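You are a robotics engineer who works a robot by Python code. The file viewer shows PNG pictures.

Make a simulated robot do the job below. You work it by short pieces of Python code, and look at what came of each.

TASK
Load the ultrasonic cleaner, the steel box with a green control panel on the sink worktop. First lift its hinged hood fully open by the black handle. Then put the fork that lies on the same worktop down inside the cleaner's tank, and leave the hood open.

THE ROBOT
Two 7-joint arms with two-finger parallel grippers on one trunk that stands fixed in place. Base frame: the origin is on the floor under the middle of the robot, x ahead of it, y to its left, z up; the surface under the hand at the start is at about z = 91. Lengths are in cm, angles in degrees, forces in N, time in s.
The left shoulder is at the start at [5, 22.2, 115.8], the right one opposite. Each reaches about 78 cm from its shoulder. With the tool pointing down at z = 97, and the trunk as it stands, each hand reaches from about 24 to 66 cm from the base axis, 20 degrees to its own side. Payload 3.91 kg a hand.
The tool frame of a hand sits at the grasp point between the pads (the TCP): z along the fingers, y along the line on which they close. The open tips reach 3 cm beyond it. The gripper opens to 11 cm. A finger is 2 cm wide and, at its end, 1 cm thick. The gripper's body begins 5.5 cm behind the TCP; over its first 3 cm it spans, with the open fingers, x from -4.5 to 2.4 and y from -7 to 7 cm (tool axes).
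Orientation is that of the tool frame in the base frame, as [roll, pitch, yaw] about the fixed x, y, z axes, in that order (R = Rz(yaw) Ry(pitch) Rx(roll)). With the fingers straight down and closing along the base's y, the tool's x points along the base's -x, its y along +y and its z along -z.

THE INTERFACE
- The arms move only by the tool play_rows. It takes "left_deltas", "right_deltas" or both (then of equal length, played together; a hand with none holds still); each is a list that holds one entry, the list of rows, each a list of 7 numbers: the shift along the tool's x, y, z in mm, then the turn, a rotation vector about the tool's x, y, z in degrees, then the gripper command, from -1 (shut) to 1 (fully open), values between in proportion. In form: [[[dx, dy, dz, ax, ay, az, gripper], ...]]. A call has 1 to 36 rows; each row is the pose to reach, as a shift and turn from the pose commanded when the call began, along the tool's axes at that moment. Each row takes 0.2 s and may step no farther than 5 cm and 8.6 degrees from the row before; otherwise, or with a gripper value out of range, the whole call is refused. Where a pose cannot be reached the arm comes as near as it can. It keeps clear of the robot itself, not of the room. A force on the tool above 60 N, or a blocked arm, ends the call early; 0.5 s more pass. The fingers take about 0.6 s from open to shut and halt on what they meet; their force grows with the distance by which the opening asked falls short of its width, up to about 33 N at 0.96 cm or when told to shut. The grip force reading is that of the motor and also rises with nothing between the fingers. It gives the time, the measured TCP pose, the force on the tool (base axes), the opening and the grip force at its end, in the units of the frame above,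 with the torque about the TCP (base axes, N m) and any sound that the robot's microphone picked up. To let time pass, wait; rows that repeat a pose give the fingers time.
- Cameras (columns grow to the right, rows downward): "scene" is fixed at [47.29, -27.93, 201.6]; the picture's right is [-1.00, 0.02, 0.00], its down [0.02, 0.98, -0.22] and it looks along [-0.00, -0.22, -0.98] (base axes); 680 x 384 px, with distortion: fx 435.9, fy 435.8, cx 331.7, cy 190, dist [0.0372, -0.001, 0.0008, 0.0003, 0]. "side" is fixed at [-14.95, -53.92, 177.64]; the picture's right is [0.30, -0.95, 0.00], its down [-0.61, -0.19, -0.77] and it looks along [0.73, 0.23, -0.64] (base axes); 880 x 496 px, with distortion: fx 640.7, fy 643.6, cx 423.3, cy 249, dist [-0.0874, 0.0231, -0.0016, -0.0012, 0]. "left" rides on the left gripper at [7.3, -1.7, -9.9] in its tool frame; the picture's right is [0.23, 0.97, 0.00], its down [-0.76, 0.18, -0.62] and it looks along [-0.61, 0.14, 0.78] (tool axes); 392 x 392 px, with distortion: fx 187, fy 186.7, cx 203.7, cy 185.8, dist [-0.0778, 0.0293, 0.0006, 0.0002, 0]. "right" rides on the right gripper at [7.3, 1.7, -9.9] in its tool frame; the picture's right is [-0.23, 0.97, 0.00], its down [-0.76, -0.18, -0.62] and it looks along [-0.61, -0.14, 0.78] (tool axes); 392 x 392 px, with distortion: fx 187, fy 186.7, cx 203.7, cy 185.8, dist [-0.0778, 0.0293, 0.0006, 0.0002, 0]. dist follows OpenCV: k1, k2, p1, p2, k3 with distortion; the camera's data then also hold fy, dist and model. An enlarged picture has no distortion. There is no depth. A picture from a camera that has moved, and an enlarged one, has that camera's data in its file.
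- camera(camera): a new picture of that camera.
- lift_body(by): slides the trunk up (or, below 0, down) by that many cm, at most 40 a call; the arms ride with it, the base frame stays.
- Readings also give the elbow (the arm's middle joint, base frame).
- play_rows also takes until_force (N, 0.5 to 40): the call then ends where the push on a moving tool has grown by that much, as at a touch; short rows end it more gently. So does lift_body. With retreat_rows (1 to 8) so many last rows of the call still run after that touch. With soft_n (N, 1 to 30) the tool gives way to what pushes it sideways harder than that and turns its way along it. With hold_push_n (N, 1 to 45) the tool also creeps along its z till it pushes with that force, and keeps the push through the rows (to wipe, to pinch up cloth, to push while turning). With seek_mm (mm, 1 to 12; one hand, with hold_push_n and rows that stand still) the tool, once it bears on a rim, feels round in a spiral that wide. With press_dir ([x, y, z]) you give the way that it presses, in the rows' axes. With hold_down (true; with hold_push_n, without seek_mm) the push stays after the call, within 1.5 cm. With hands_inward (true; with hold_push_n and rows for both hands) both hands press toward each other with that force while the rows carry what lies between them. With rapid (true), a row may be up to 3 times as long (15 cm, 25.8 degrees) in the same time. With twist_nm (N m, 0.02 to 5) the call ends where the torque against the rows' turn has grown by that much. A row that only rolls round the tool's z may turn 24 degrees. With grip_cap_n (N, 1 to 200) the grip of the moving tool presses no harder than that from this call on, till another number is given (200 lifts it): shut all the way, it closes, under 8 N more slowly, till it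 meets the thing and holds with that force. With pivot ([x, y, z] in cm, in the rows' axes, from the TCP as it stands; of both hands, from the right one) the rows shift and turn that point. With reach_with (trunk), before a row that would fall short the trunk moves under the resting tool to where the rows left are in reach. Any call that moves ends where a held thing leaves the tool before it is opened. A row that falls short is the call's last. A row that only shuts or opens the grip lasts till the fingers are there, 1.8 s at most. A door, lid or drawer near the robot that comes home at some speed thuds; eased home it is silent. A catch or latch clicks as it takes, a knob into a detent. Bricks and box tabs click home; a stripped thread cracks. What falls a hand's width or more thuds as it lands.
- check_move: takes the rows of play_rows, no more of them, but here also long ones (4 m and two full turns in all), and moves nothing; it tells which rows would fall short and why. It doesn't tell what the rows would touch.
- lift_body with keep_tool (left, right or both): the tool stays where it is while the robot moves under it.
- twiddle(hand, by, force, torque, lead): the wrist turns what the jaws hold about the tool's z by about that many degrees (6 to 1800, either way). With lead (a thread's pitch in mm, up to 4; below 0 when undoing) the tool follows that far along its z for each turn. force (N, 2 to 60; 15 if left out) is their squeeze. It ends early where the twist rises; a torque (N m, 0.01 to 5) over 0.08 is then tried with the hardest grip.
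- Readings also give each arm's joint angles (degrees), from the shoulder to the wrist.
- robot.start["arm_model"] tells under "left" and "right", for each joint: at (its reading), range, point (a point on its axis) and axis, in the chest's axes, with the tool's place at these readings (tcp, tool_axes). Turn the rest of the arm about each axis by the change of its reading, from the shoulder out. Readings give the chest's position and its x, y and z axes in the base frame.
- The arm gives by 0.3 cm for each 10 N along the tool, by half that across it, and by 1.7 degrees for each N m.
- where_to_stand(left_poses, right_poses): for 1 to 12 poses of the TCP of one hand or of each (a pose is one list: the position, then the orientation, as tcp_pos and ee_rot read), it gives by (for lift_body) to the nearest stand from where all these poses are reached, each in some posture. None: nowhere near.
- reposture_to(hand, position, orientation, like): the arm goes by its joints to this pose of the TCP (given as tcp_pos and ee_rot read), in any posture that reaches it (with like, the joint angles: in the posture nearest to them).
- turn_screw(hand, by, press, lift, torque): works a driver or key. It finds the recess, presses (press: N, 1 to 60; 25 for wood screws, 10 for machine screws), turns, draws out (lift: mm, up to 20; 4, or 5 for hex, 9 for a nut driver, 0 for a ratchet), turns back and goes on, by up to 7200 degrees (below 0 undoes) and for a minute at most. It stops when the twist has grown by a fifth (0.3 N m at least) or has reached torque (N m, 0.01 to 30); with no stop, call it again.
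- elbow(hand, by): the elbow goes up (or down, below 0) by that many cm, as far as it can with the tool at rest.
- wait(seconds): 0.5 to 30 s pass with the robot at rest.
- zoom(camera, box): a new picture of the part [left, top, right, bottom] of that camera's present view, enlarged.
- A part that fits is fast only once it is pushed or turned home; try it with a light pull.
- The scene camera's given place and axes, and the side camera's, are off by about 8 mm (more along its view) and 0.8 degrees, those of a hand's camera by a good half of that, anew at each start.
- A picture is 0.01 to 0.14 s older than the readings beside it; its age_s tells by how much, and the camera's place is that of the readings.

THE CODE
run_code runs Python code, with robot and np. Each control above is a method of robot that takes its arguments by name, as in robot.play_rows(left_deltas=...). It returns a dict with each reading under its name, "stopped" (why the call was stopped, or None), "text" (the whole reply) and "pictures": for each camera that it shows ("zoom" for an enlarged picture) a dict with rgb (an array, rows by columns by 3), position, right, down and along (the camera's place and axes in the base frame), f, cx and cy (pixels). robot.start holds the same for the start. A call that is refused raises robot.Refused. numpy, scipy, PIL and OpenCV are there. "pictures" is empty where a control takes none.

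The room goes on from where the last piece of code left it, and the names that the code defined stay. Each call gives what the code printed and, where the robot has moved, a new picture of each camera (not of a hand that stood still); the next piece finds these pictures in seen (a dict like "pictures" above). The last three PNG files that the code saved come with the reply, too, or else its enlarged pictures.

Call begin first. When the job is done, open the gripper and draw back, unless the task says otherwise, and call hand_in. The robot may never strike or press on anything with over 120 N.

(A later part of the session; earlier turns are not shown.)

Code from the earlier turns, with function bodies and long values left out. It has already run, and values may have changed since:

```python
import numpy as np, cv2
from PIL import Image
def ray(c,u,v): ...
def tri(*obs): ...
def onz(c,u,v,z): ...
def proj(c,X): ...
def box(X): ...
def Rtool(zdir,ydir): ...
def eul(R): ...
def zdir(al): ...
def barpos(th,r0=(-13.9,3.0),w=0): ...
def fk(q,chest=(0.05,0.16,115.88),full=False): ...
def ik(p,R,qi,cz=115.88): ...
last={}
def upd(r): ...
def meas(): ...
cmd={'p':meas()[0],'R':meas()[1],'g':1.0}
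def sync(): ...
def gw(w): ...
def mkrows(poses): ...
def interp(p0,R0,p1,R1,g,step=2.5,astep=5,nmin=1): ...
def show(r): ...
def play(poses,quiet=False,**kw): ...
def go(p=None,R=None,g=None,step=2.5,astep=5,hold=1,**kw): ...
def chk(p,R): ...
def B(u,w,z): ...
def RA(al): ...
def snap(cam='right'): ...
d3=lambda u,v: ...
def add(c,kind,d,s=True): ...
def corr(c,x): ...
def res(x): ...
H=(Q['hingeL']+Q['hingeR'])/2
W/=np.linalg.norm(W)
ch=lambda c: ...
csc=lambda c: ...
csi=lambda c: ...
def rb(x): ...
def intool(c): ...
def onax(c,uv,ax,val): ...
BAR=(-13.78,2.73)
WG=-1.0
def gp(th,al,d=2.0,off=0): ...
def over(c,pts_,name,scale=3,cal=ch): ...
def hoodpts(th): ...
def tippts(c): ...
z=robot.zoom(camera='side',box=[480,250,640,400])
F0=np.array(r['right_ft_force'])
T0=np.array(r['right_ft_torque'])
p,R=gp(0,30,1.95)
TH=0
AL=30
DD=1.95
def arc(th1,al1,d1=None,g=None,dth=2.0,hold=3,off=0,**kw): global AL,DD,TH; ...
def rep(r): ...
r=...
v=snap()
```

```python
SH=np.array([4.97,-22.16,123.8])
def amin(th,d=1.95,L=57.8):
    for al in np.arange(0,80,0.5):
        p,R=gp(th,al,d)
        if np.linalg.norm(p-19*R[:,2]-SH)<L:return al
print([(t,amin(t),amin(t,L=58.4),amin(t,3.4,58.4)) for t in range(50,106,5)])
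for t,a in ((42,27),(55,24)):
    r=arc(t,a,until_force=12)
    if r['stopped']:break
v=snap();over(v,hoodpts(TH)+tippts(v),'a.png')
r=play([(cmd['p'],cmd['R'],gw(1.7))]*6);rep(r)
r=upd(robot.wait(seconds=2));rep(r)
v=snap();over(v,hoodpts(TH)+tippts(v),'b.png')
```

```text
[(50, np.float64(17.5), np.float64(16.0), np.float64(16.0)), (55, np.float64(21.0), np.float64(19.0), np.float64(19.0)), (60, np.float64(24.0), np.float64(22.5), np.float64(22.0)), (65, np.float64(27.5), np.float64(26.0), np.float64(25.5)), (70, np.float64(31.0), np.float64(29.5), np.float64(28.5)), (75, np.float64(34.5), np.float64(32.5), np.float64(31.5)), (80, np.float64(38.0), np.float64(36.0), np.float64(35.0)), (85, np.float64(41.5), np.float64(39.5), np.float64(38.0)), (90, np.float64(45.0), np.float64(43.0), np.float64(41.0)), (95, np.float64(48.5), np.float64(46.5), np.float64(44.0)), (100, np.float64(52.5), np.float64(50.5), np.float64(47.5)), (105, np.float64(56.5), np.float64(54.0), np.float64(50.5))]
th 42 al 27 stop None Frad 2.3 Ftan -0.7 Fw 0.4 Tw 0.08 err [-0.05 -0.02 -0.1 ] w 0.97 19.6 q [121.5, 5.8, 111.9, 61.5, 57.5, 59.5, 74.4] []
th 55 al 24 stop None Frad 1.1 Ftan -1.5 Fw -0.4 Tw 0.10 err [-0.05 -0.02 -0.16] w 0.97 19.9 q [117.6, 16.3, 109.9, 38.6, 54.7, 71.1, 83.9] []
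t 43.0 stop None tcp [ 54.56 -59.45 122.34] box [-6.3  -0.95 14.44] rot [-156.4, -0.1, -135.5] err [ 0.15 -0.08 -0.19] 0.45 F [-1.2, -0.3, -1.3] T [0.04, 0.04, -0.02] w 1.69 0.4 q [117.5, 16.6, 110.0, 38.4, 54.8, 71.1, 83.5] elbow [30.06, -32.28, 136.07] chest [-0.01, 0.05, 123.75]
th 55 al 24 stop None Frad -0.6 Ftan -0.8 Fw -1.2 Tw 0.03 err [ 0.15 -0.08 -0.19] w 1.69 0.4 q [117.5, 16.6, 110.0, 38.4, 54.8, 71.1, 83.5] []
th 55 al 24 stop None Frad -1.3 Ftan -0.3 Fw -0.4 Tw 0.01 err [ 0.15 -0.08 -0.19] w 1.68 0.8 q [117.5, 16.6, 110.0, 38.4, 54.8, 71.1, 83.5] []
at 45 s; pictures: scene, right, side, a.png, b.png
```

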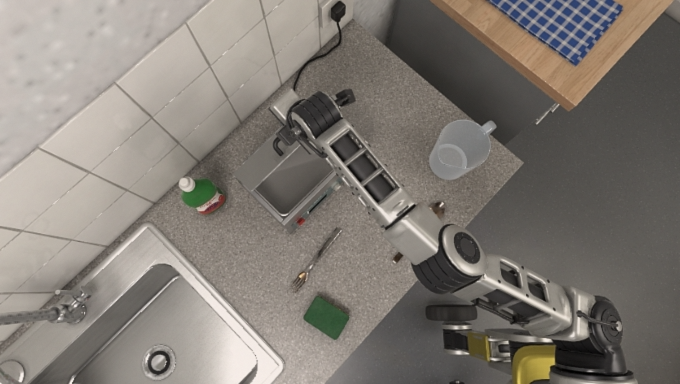

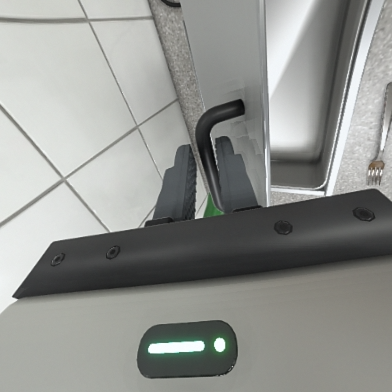

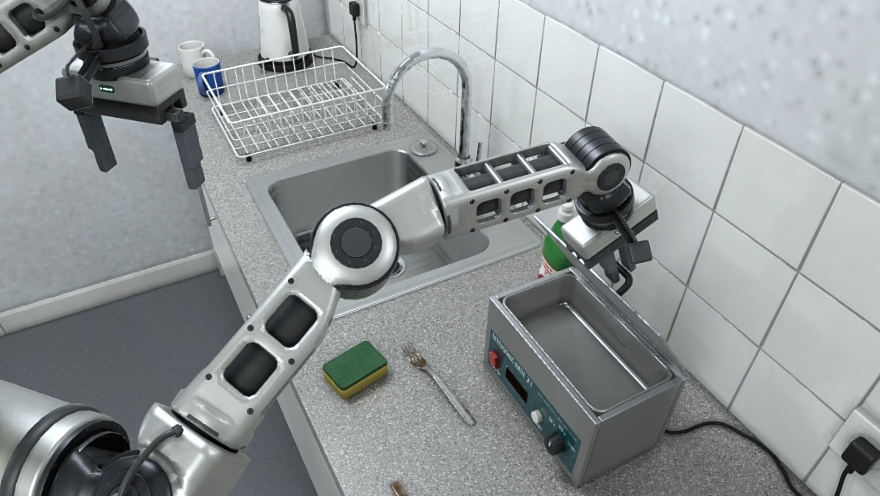

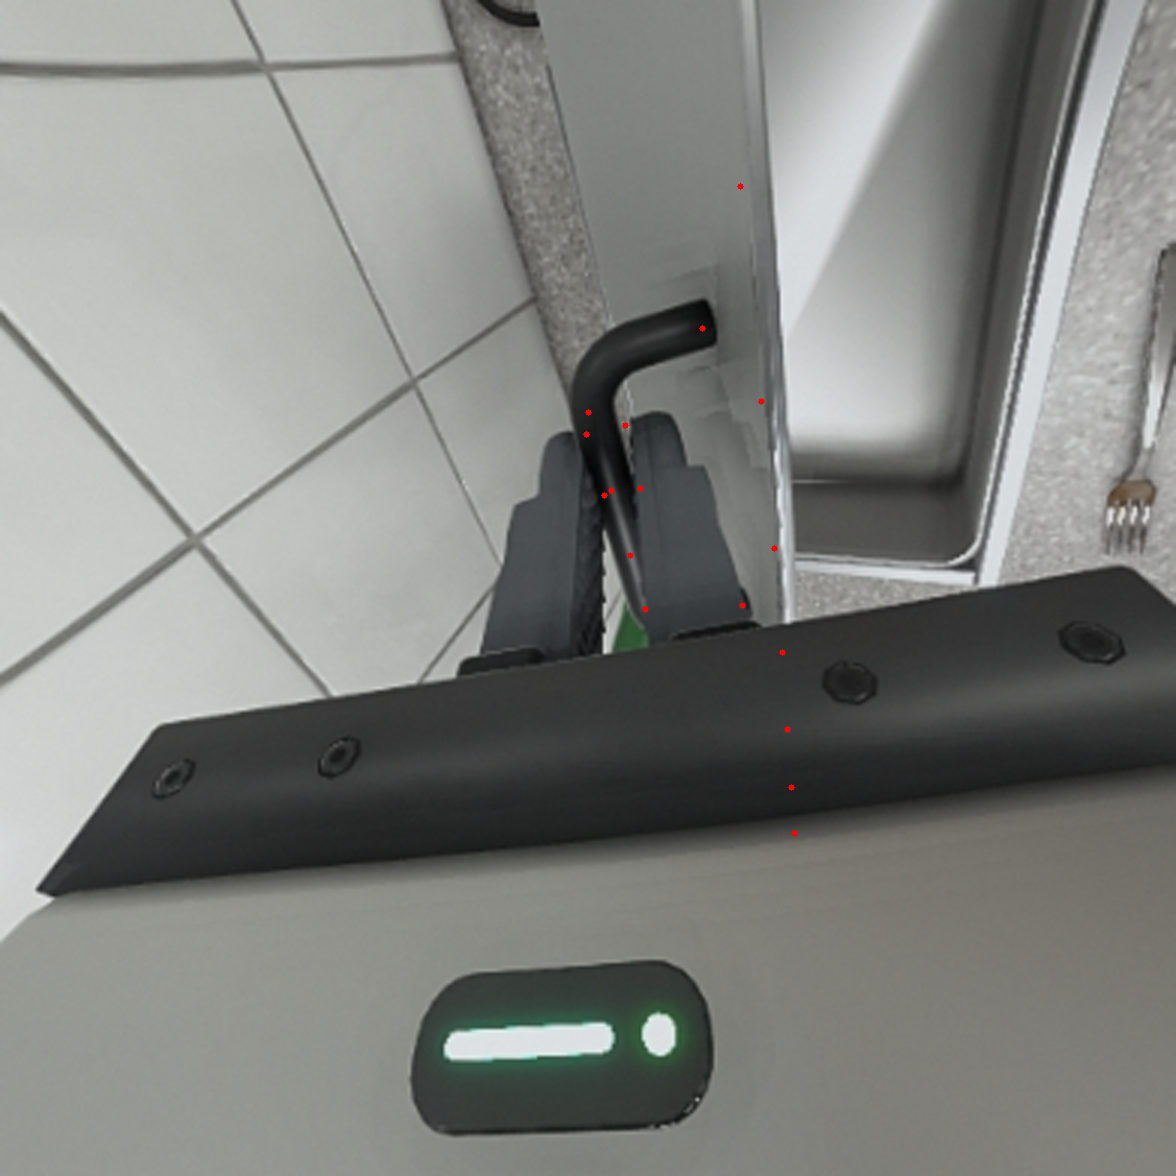

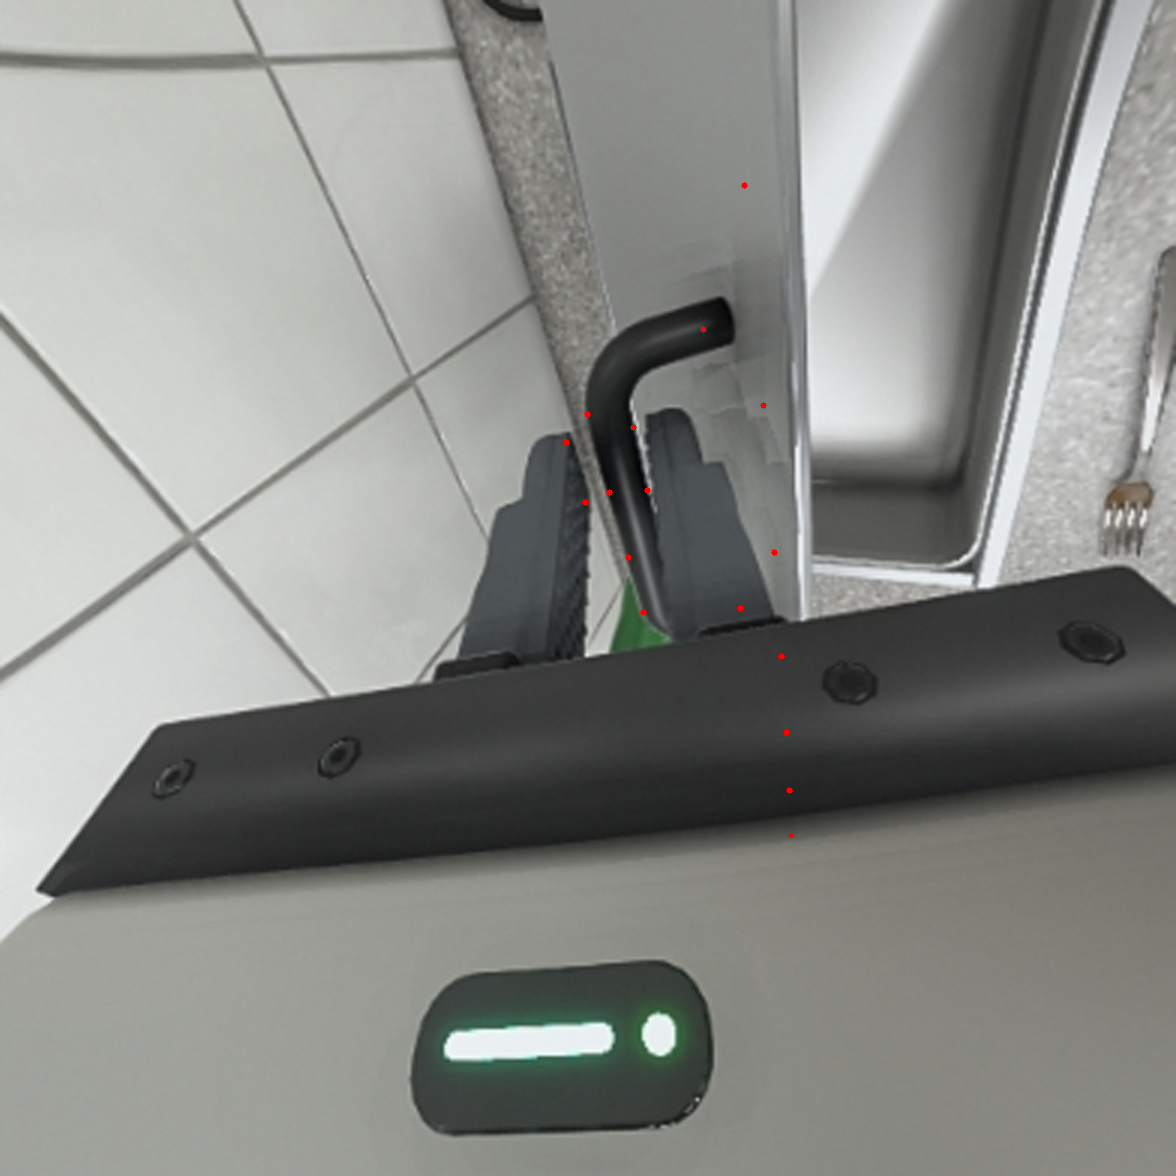

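```python
r=play([(cmd['p'],cmd['R'],-1.0)]*6,quiet=True);rep(r)
r=arc(67,28,d1=2.1,until_force=8)
v=snap();over(v,hoodpts(TH)+tippts(v),'a.png')
if not r['stopped']:
    r=play([(cmd['p'],cmd['R'],gw(1.5))]*6,quiet=True);rep(r)
    r=upd(robot.wait(seconds=2));rep(r)
    v=snap();over(v,hoodpts(TH)+tippts(v),'b.png')
    r=play([(cmd['p'],cmd['R'],-1.0)]*6,quiet=True);rep(r)
```

```text
th 55 al 24 stop None Frad 1.2 Ftan -0.9 Fw 0.1 Tw -0.01 err [ 0.12 -0.06 -0.18] w 0.98 12.1 q [117.6, 16.5, 110.0, 38.5, 54.9, 71.1, 83.7] []
th 67 al 28 stop None Frad -2.0 Ftan -1.3 Fw -1.8 Tw 0.06 err [ 0.11 -0.16 -0.26] w 0.99 11.6 q [114.7, 22.5, 109.1, 25.5, 55.1, 71.1, 88.8] []
th 67 al 28 stop None Frad -0.2 Ftan -0.0 Fw 0.3 Tw -0.02 err [ 0.07 -0.   -0.18] w 1.5 0.8 q [114.6, 23.1, 109.1, 24.2, 55.2, 71.6, 88.8] []
th 67 al 28 stop None Frad 0.5 Ftan -0.7 Fw -1.1 Tw -0.01 err [ 0.07 -0.01 -0.19] w 1.5 0.2 q [114.6, 23.1, 109.1, 24.2, 55.1, 71.6, 88.8] []
th 67 al 28 stop None Frad 0.3 Ftan 0.4 Fw -0.7 Tw -0.01 err [ 0.04 -0.01 -0.22] w 0.99 9.2 q [114.7, 23.0, 109.1, 24.5, 55.2, 71.5, 89.3] []
at 54 s; pictures: scene, right, side, a.png, b.png
```

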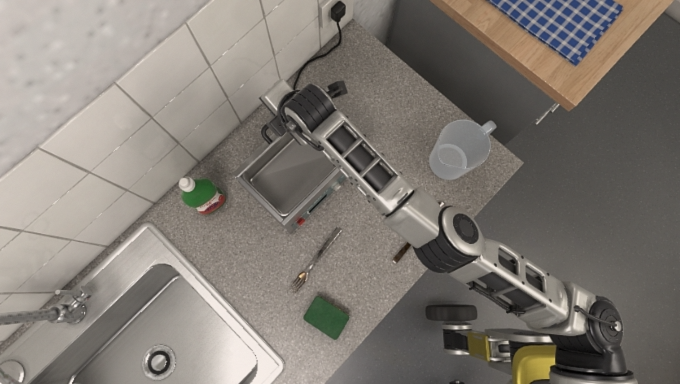

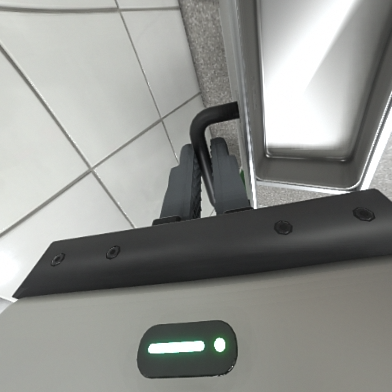

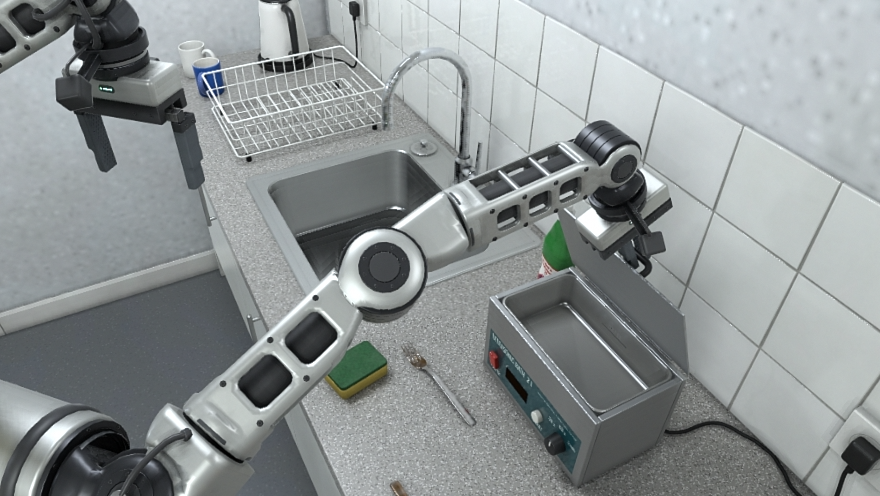

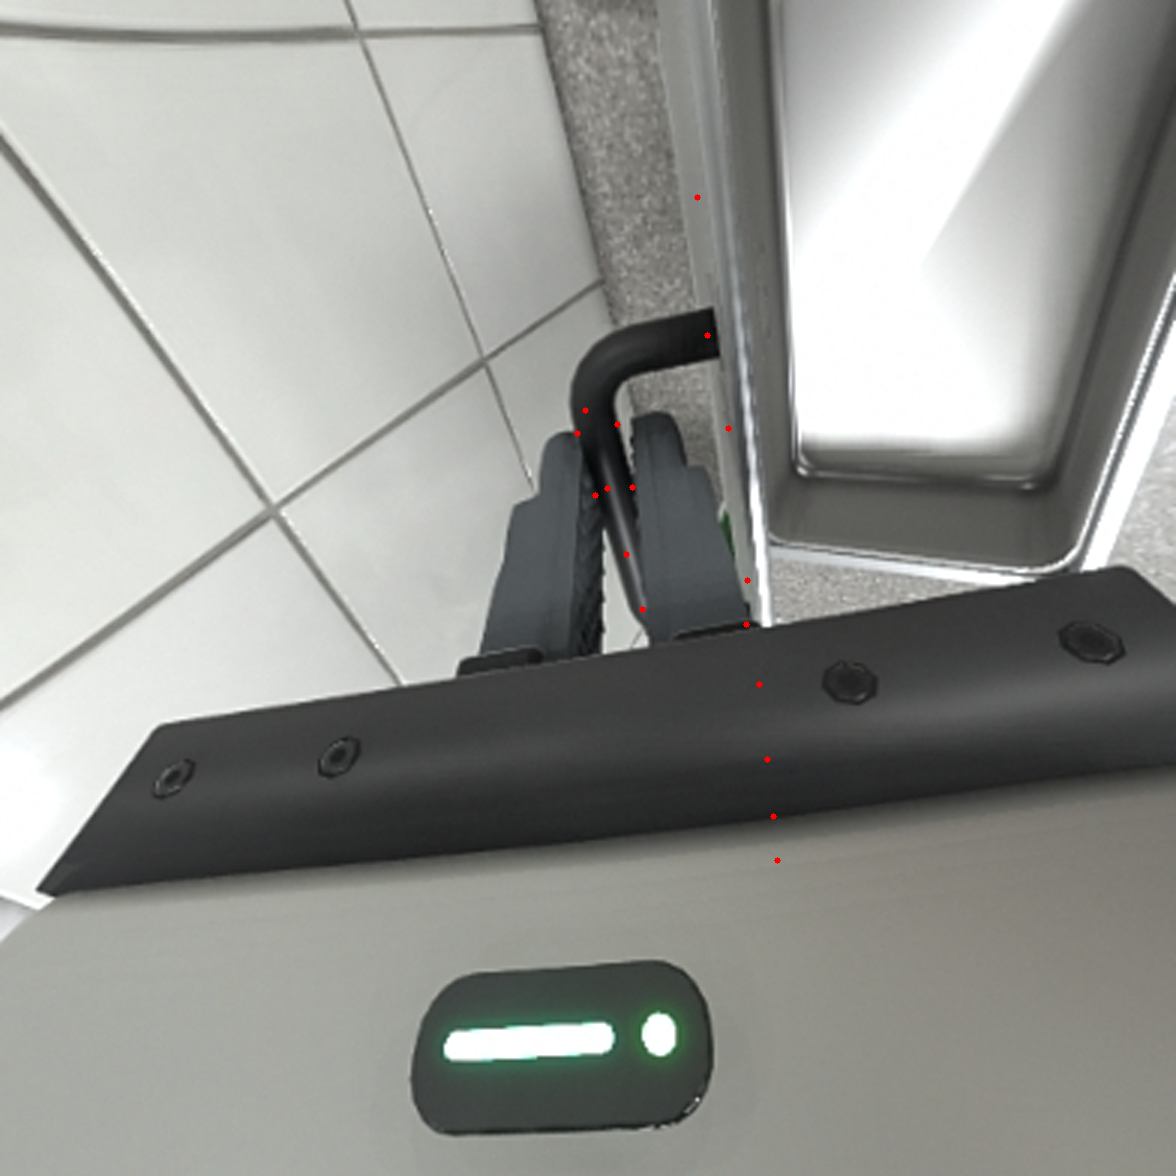

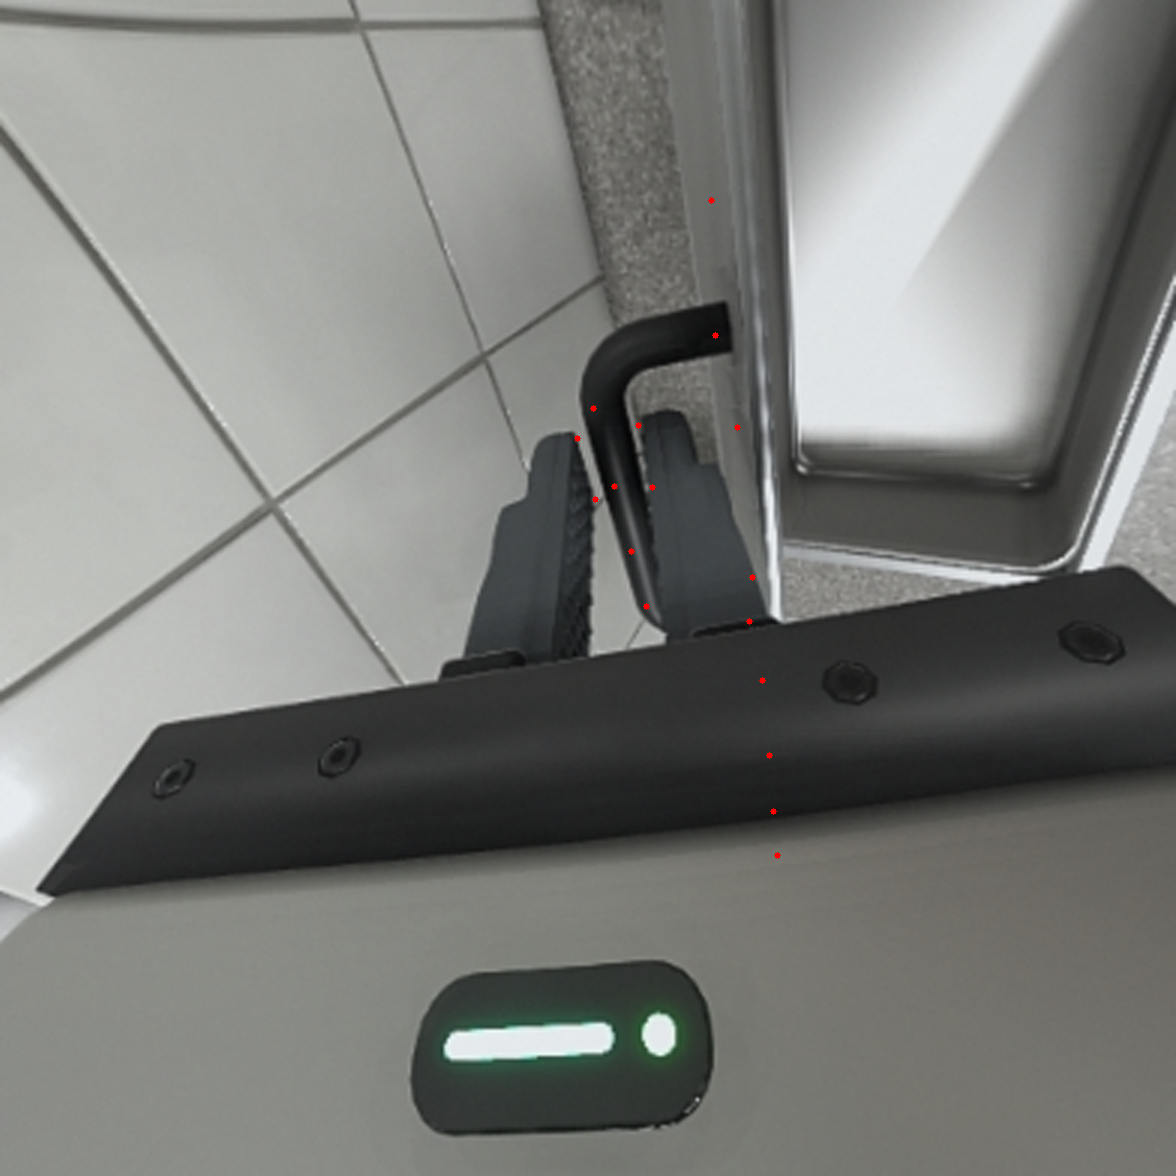

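```python
for t,a in ((55,25),(30,30),(6,30)):
    r=arc(t,a,d1=2.0,dth=2.5,hold=1,until_force=10)
    if r['stopped']:break
if not r['stopped']:
    r=arc(0.3,30,dth=0.8,until_force=4)
    r=play([(cmd['p'],cmd['R'],gw(1.6))]*4+[(cmd['p'],cmd['R'],gw(2.6))]*4,quiet=True);rep(r);print(r['text'])
    p,R=gp(0,30,8.0);go(p,R,step=1,hold=2)
```

```text
th 55 al 25 stop None Frad 2.8 Ftan 0.3 Fw -1.6 Tw -0.06 err [ 0.07  0.03 -0.26] w 1.0 10.3 q [117.9, 15.0, 109.8, 41.4, 55.7, 69.0, 82.1] []
th 30 al 30 stop None Frad 1.4 Ftan -1.4 Fw 1.0 Tw -0.01 err [ 0.02 -0.09 -0.3 ] w 1.0 10.0 q [125.0, 1.1, 116.6, 74.7, 59.4, 49.8, 67.7] []
th 6 al 30 stop None Frad -0.1 Ftan -0.6 Fw 1.2 Tw -0.06 err [ 0.07  0.02 -0.16] w 0.99 9.9 q [125.4, -1.8, 122.1, 87.2, 65.9, 40.3, 59.1] []
th 0.3 al 30 stop None Frad 0.9 Ftan -0.4 Fw -0.4 Tw -0.03 err [ 0.09 -0.14 -0.36] w 0.99 9.4 q [124.8, -1.8, 123.5, 88.6, 67.5, 38.2, 57.5] []
th 0.3 al 30 stop None Frad 0.3 Ftan 0.7 Fw 0.1 Tw -0.01 err [ 0.01  0.02 -0.21] w 2.65 0.1 q [124.6, -2.2, 123.2, 88.6, 67.2, 38.2, 57.9] []
t: 66.8
left_tcp_pos: [33.48, -6.4, 140.94]
left_ee_rot: [179.9, -0.1, 180.0]
left_ft_force: [-0.2, -0.7, -0.3]
left_mean force: [-0.17, 0.1, 0.07]
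left_ft_torque: [0.03, -0.03, 0.02]
left_grip_width: 11.01
left_grip_force: 0.1
left_joint angles: [140.1, -6.2, -86.6, 52.1, -45.6, 115.7, -109.4]
left_elbow: [23.35, 17.14, 146.04]
right_tcp_pos: [48.58, -53.45, 112.22]
right_ee_rot: [-150.2, -0.3, -135.5]
right_ft_force: [0.0, 0.4, 0.3]
right_mean force: [-0.25, 0.05, -0.24]
right_ft_torque: [0.04, -0.01, -0.01]
right_grip_width: 2.65
right_grip_force: 0.1
right_joint angles: [124.6, -2.2, 123.2, 88.6, 67.2, 38.2, 57.9]
right_elbow: [30.19, -23.02, 139.14]
right joints allow a turn about the tool's z of: [120.0, -260.0]
trunk travel left (down, up): [-48.0, 0.2]
chest position: [-0.04, 0.04, 123.54]
chest axes: [[1.0, 0.0, 0.0], [0.0, 1.0, 0.0], [0.0, 0.0, 1.0]]
t 68.5 stop None tcp [ 46.51 -51.28 117.38] box [-17.77  -0.93   9.48] rot [-150.2, -0.3, -135.5] err [ 0.06  0.05 -0.18] 0.4 F [-0.3, -0.2, -0.3] T [-0.02, -0.04, 0.01] w 2.65 0.0 q [131.8, -7.9, 120.6, 94.8, 63.0, 42.2, 59.3] elbow [27.75, -19.81, 142.86] chest [0.02, -0.05, 123.83]
at 69 s; pictures: scene, right, side
```

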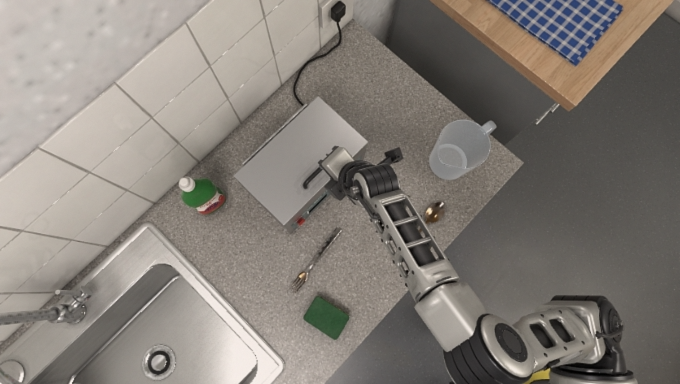

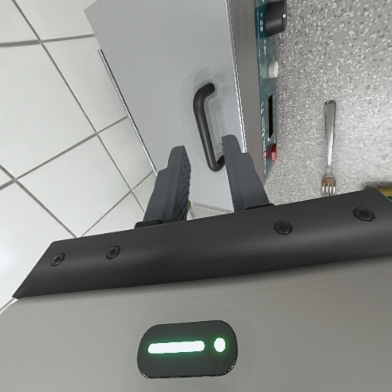

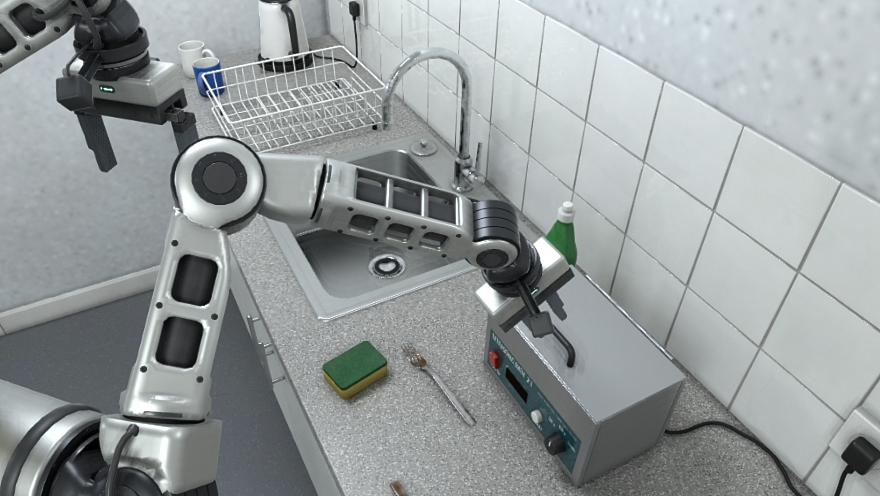

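```python
WG=-1.3
def hp(th,al,s,h0,wg=10.98):
    R=RA(al);return barpos(th,BAR,WG)-R@np.array([0,-wg/2-h0,3+s]),R
def aminh(th,s,h0,wg=10.98,L=58.2):
    for al in np.arange(-10,80,0.5):
        p,R=hp(th,al,s,h0,wg)
        if np.linalg.norm(p-19*R[:,2]-SH)<L:return float(al)
for t in range(60,112,5):
    a=aminh(t,-0.6,1.5);b=aminh(t,0.5,0.5)
    print(t,'hook',a,a+t,round(3.86*np.sin(np.radians(137-a-t))-1.5,2),'poke',b,b+t,round(3.86*np.sin(np.radians(137-b-t)),2))
p,R=hp(0,40,5,1.85);go(p,R,1.0,step=1.5,hold=4)
p,R=hp(0,40,1.0,1.85);go(p,R,step=1,hold=2,until_force=4)
v=snap();over(v,hoodpts(0)+tippts(v),'a.png')
z=robot.zoom(camera='side',box=[480,250,640,400]);over(z['pictures']['zoom'],hoodpts(0)+tippts(v),'b.png',1,csi)
```

```text
60 hook 4.5 64.5 2.18 poke 7.5 67.5 3.62
65 hook 7.5 72.5 1.98 poke 10.5 75.5 3.39
70 hook 11.0 81.0 1.7 poke 13.5 83.5 3.1
75 hook 14.0 89.0 1.37 poke 16.5 91.5 2.75
80 hook 17.0 97.0 0.98 poke 19.5 99.5 2.35
85 hook 20.0 105.0 0.55 poke 22.5 107.5 1.9
90 hook 23.5 113.5 0.04 poke 25.5 115.5 1.41
95 hook 26.5 121.5 -0.47 poke 28.5 123.5 0.9
100 hook 29.5 129.5 -1.0 poke 31.5 131.5 0.37
105 hook 33.0 138.0 -1.57 poke 34.5 139.5 -0.17
110 hook 36.0 146.0 -2.1 poke 37.5 147.5 -0.7
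t 70.6 stop None tcp [ 41.46 -46.83 111.81] box [-24.49  -1.39   3.91] rot [-139.9, 0.1, -135.5] err [-0.02 -0.1  -0.23] 0.23 F [0.1, 0.4, 0.4] T [0.0, 0.0, 0.01] w 10.95 0.1 q [137.6, -13.4, 133.2, 121.4, 111.7, 22.5, 10.8] elbow [25.74, -16.63, 144.45] chest [0.0, -0.04, 123.85]
t 72.8 stop None tcp [ 43.35 -48.62 108.74] box [-21.89  -1.3    0.84] rot [-139.9, 0.1, -135.5] err [ 0.06 -0.07 -0.23] 0.23 F [1.1, -0.3, -0.4] T [0.0, 0.0, -0.02] w 10.95 0.1 q [129.4, -10.4, 131.9, 115.6, 117.8, 24.6, 8.2] elbow [28.71, -18.58, 141.42] chest [-0.01, -0.04, 123.85]
at 73 s; pictures: scene, right, side, a.png, b.png
```

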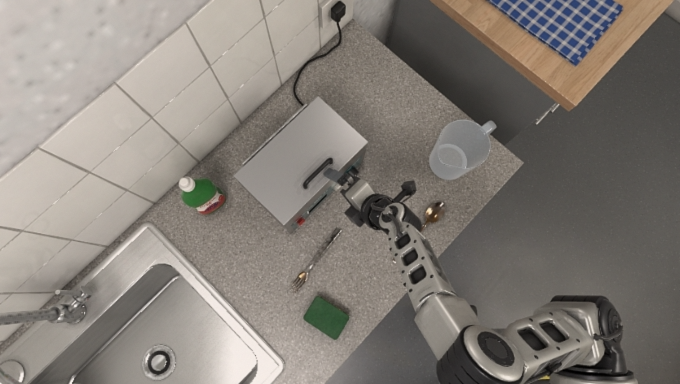

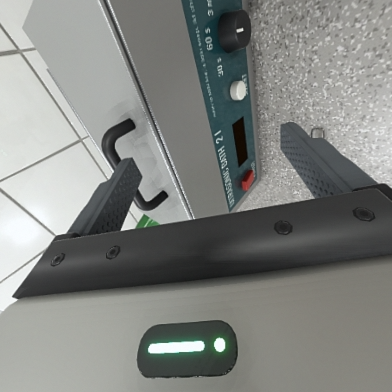

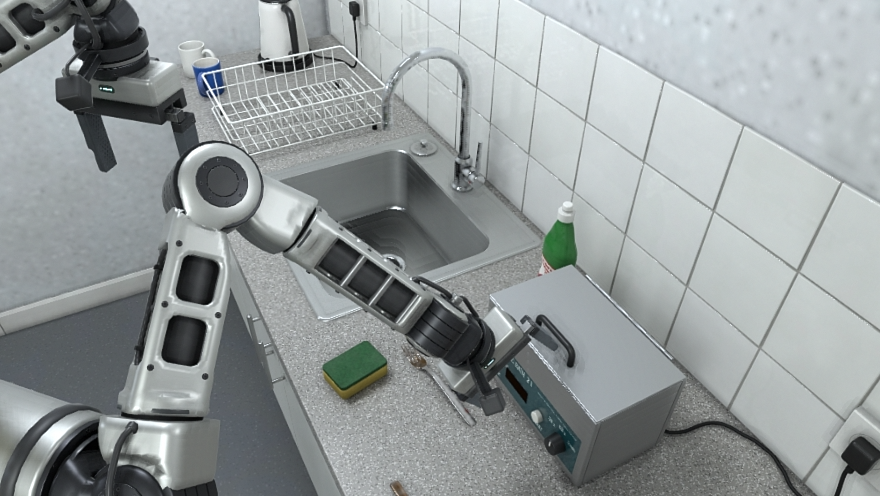

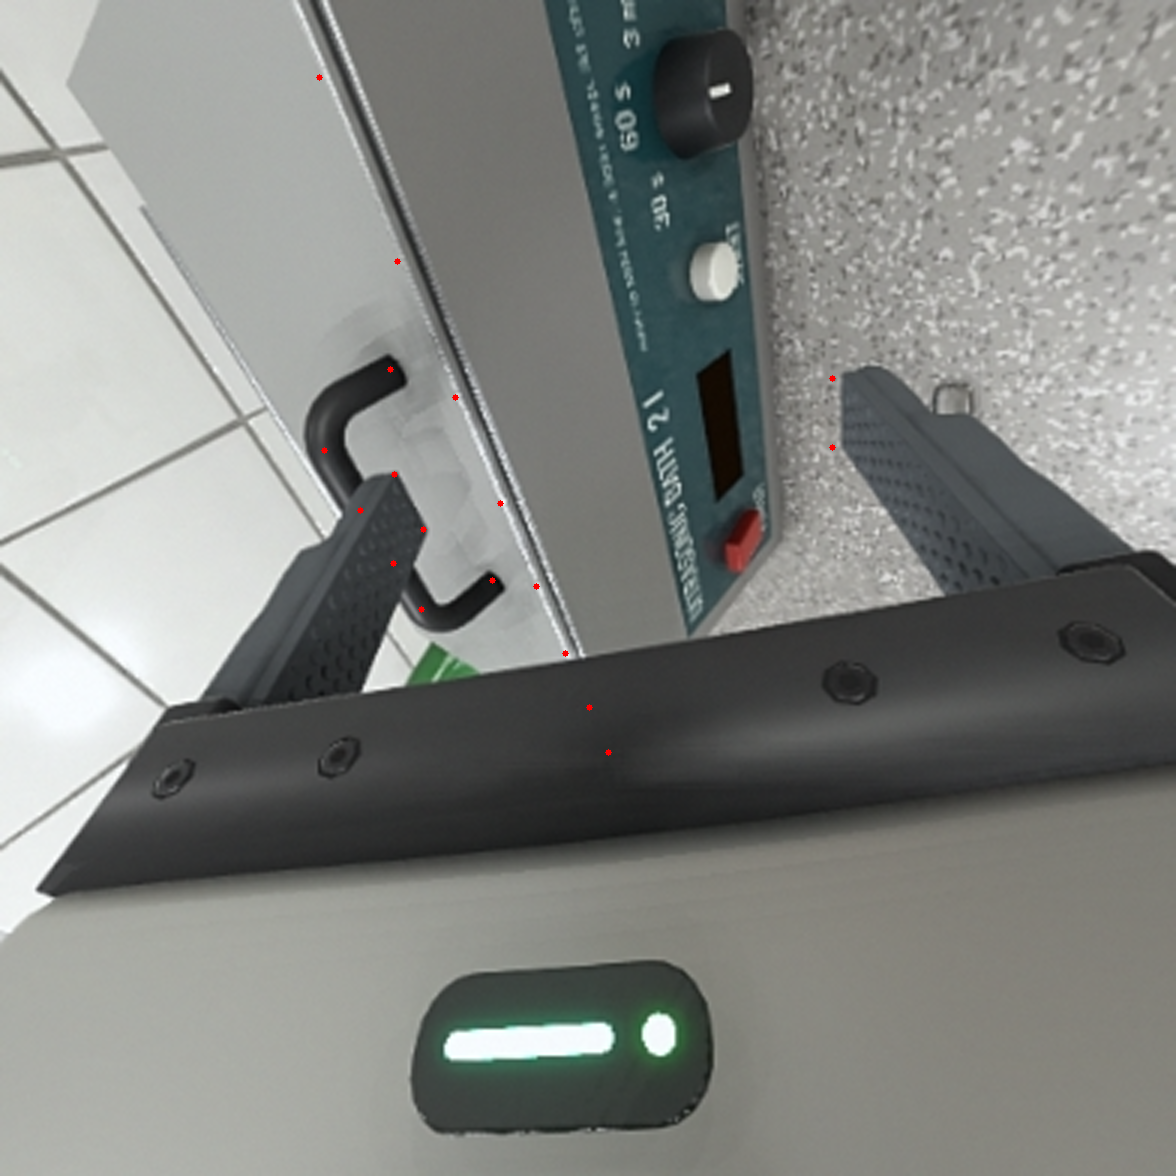

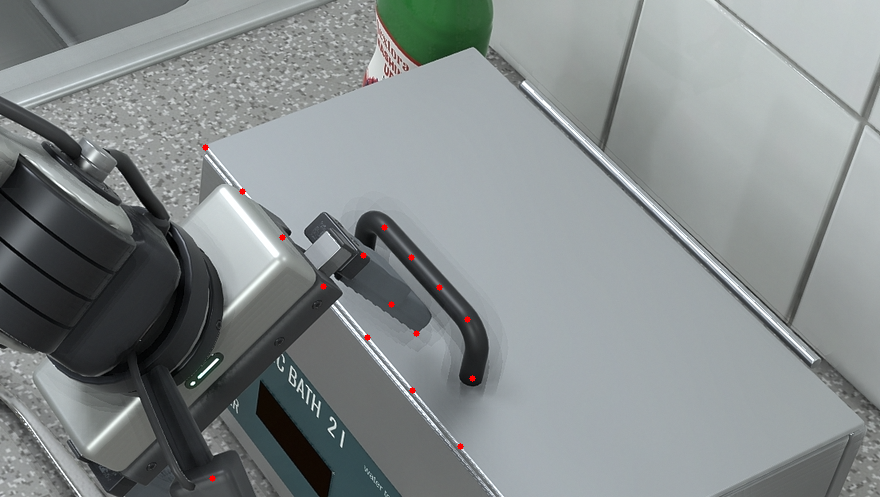

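```python
BIAS=np.array([-0.05,0.05,0.18])
ST=np.array([0,40,1.0,1.85,10.98])
def harc(th,al,s,h0,wg=10.98,dth=2.0,hold=3,**kw):
    global ST,TH,AL
    E=np.array([th,al,s,h0,wg],float);D=E-ST
    n=int(max(1,np.ceil(abs(D[0])/dth),np.ceil(abs(D[1])/2),np.ceil(np.hypot(D[2],D[3])/0.4),np.ceil(abs(D[4])/0.5)))
    ps=[]
    for i in range(1,n+1):
        x=ST+D*i/n;p,R=hp(*x);ps.append((p+BIAS,R,1.0 if x[4]>10.95 else gw(x[4])))
    r=play(ps+[ps[-1]]*hold,quiet=True,**kw);ST=E;TH,AL=th,al;rep(r);return r
r=harc(0,40,-1.2,1.8,until_force=3)
if not r['stopped']:
    r=harc(5,40,-1.2,1.5,dth=1,until_force=6)
    v=snap();over(v,hoodpts(TH)+tippts(v),'a.png')
if not r['stopped']:
    r=harc(35,27,-1.2,1.5,until_force=6)
    v=snap();over(v,hoodpts(TH)+tippts(v),'b.png')
```

```text
th 0 al 40 stop None Frad -0.3 Ftan -0.0 Fw -0.1 Tw 0.01 err [ 0.01 -0.09 -0.23] w 10.95 0.1 q [126.2, -8.0, 132.3, 112.1, 120.1, 24.4, 6.8] []
th 5 al 40 stop None Frad 1.0 Ftan -1.7 Fw -0.1 Tw 0.00 err [-0.04  0.12 -0.24] w 10.9 0.1 q [129.3, -6.9, 132.9, 111.3, 114.4, 22.3, 9.9] []
th 35 al 27 stop None Frad 2.2 Ftan -2.1 Fw -1.5 Tw -0.05 err [ 0.03 -0.07 -0.11] w 10.91 0.1 q [126.8, -6.5, 116.5, 90.5, 65.8, 48.0, 59.2] []
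at 81 s; pictures: scene, right, side, a.png, b.png
```

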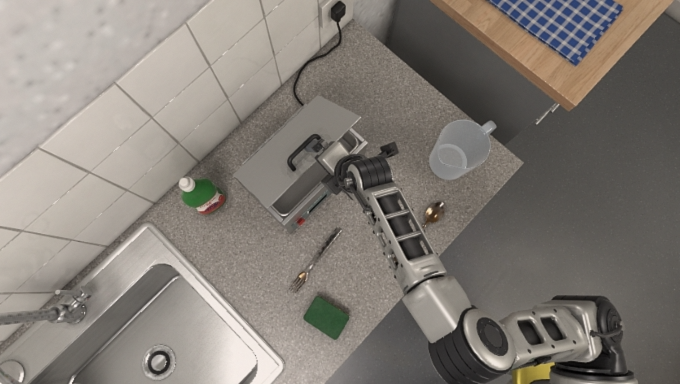

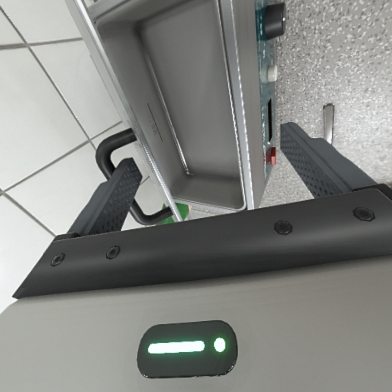

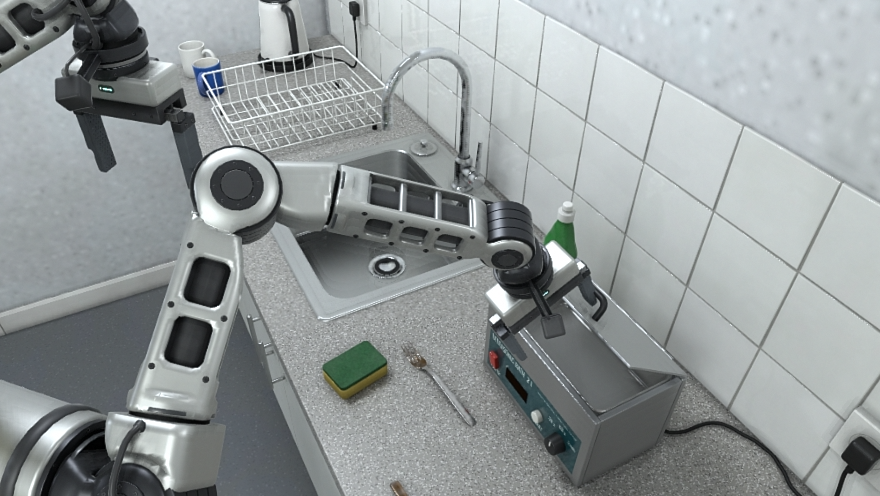

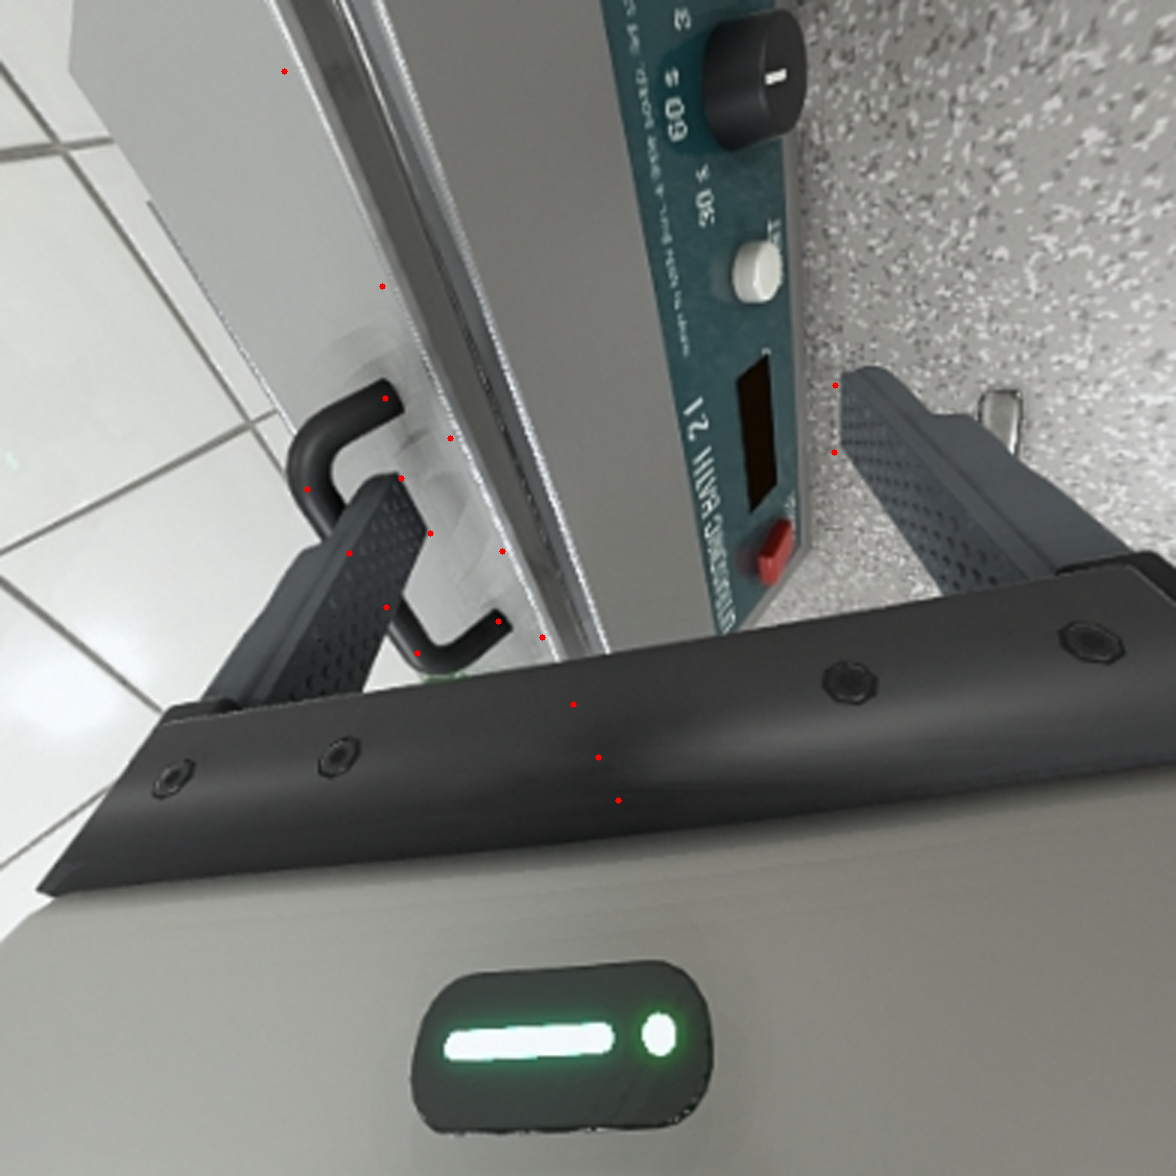

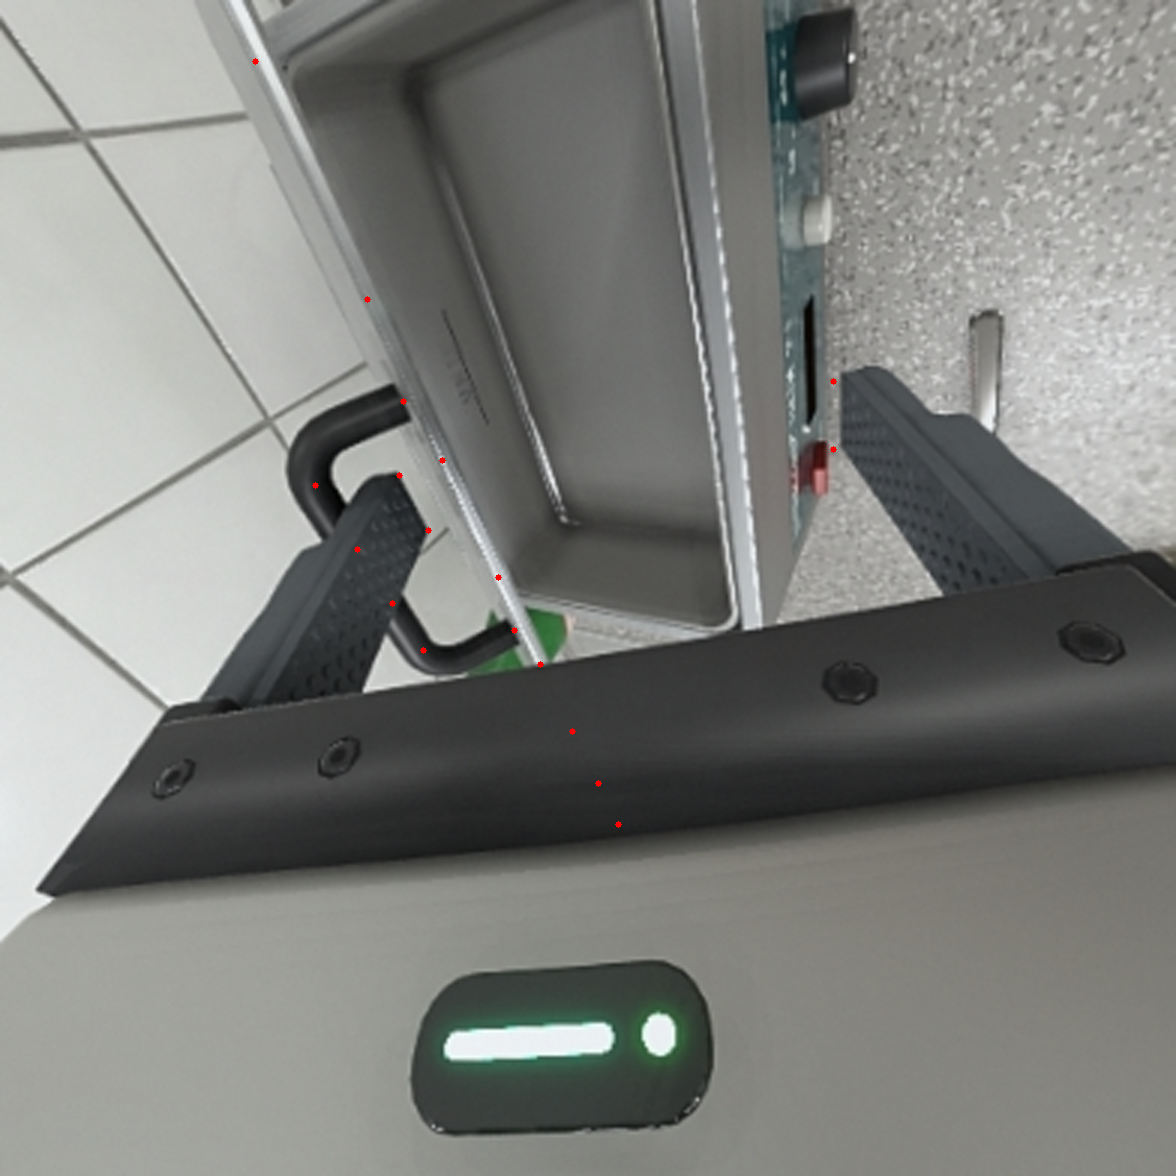

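```python
for a in ((60,17,-1.15,1.5),(74,17,-1.05,1.5),(82,19.5,-0.9,1.5)):
    r=harc(*a,until_force=6)
    if r['stopped']:break
v=snap();over(v,hoodpts(TH)+tippts(v),'a.png')
z=robot.zoom(camera='side',box=[520,150,720,330]);over(z['pictures']['zoom'],hoodpts(TH)+tippts(v),'b.png',1,csi)
```

```text
th 60 al 17 stop None Frad 0.5 Ftan -0.9 Fw 0.1 Tw -0.05 err [-0.03  0.12 -0.13] w 10.97 0.0 q [121.5, 7.5, 110.3, 57.7, 55.1, 72.0, 75.7] []
th 74 al 17 stop None Frad 0.5 Ftan -0.5 Fw 1.0 Tw -0.03 err [ 0.03  0.04 -0.29] w 10.96 0.0 q [117.6, 16.7, 109.5, 38.5, 54.6, 78.0, 83.0] []
th 82 al 19.5 stop None Frad -0.2 Ftan 0.4 Fw 0.4 Tw -0.01 err [ 0.01 -0.22 -0.3 ] w 10.96 0.1 q [114.9, 21.7, 109.5, 28.3, 55.1, 78.4, 86.9] []
at 88 s; pictures: scene, right, side, a.png, b.png
```

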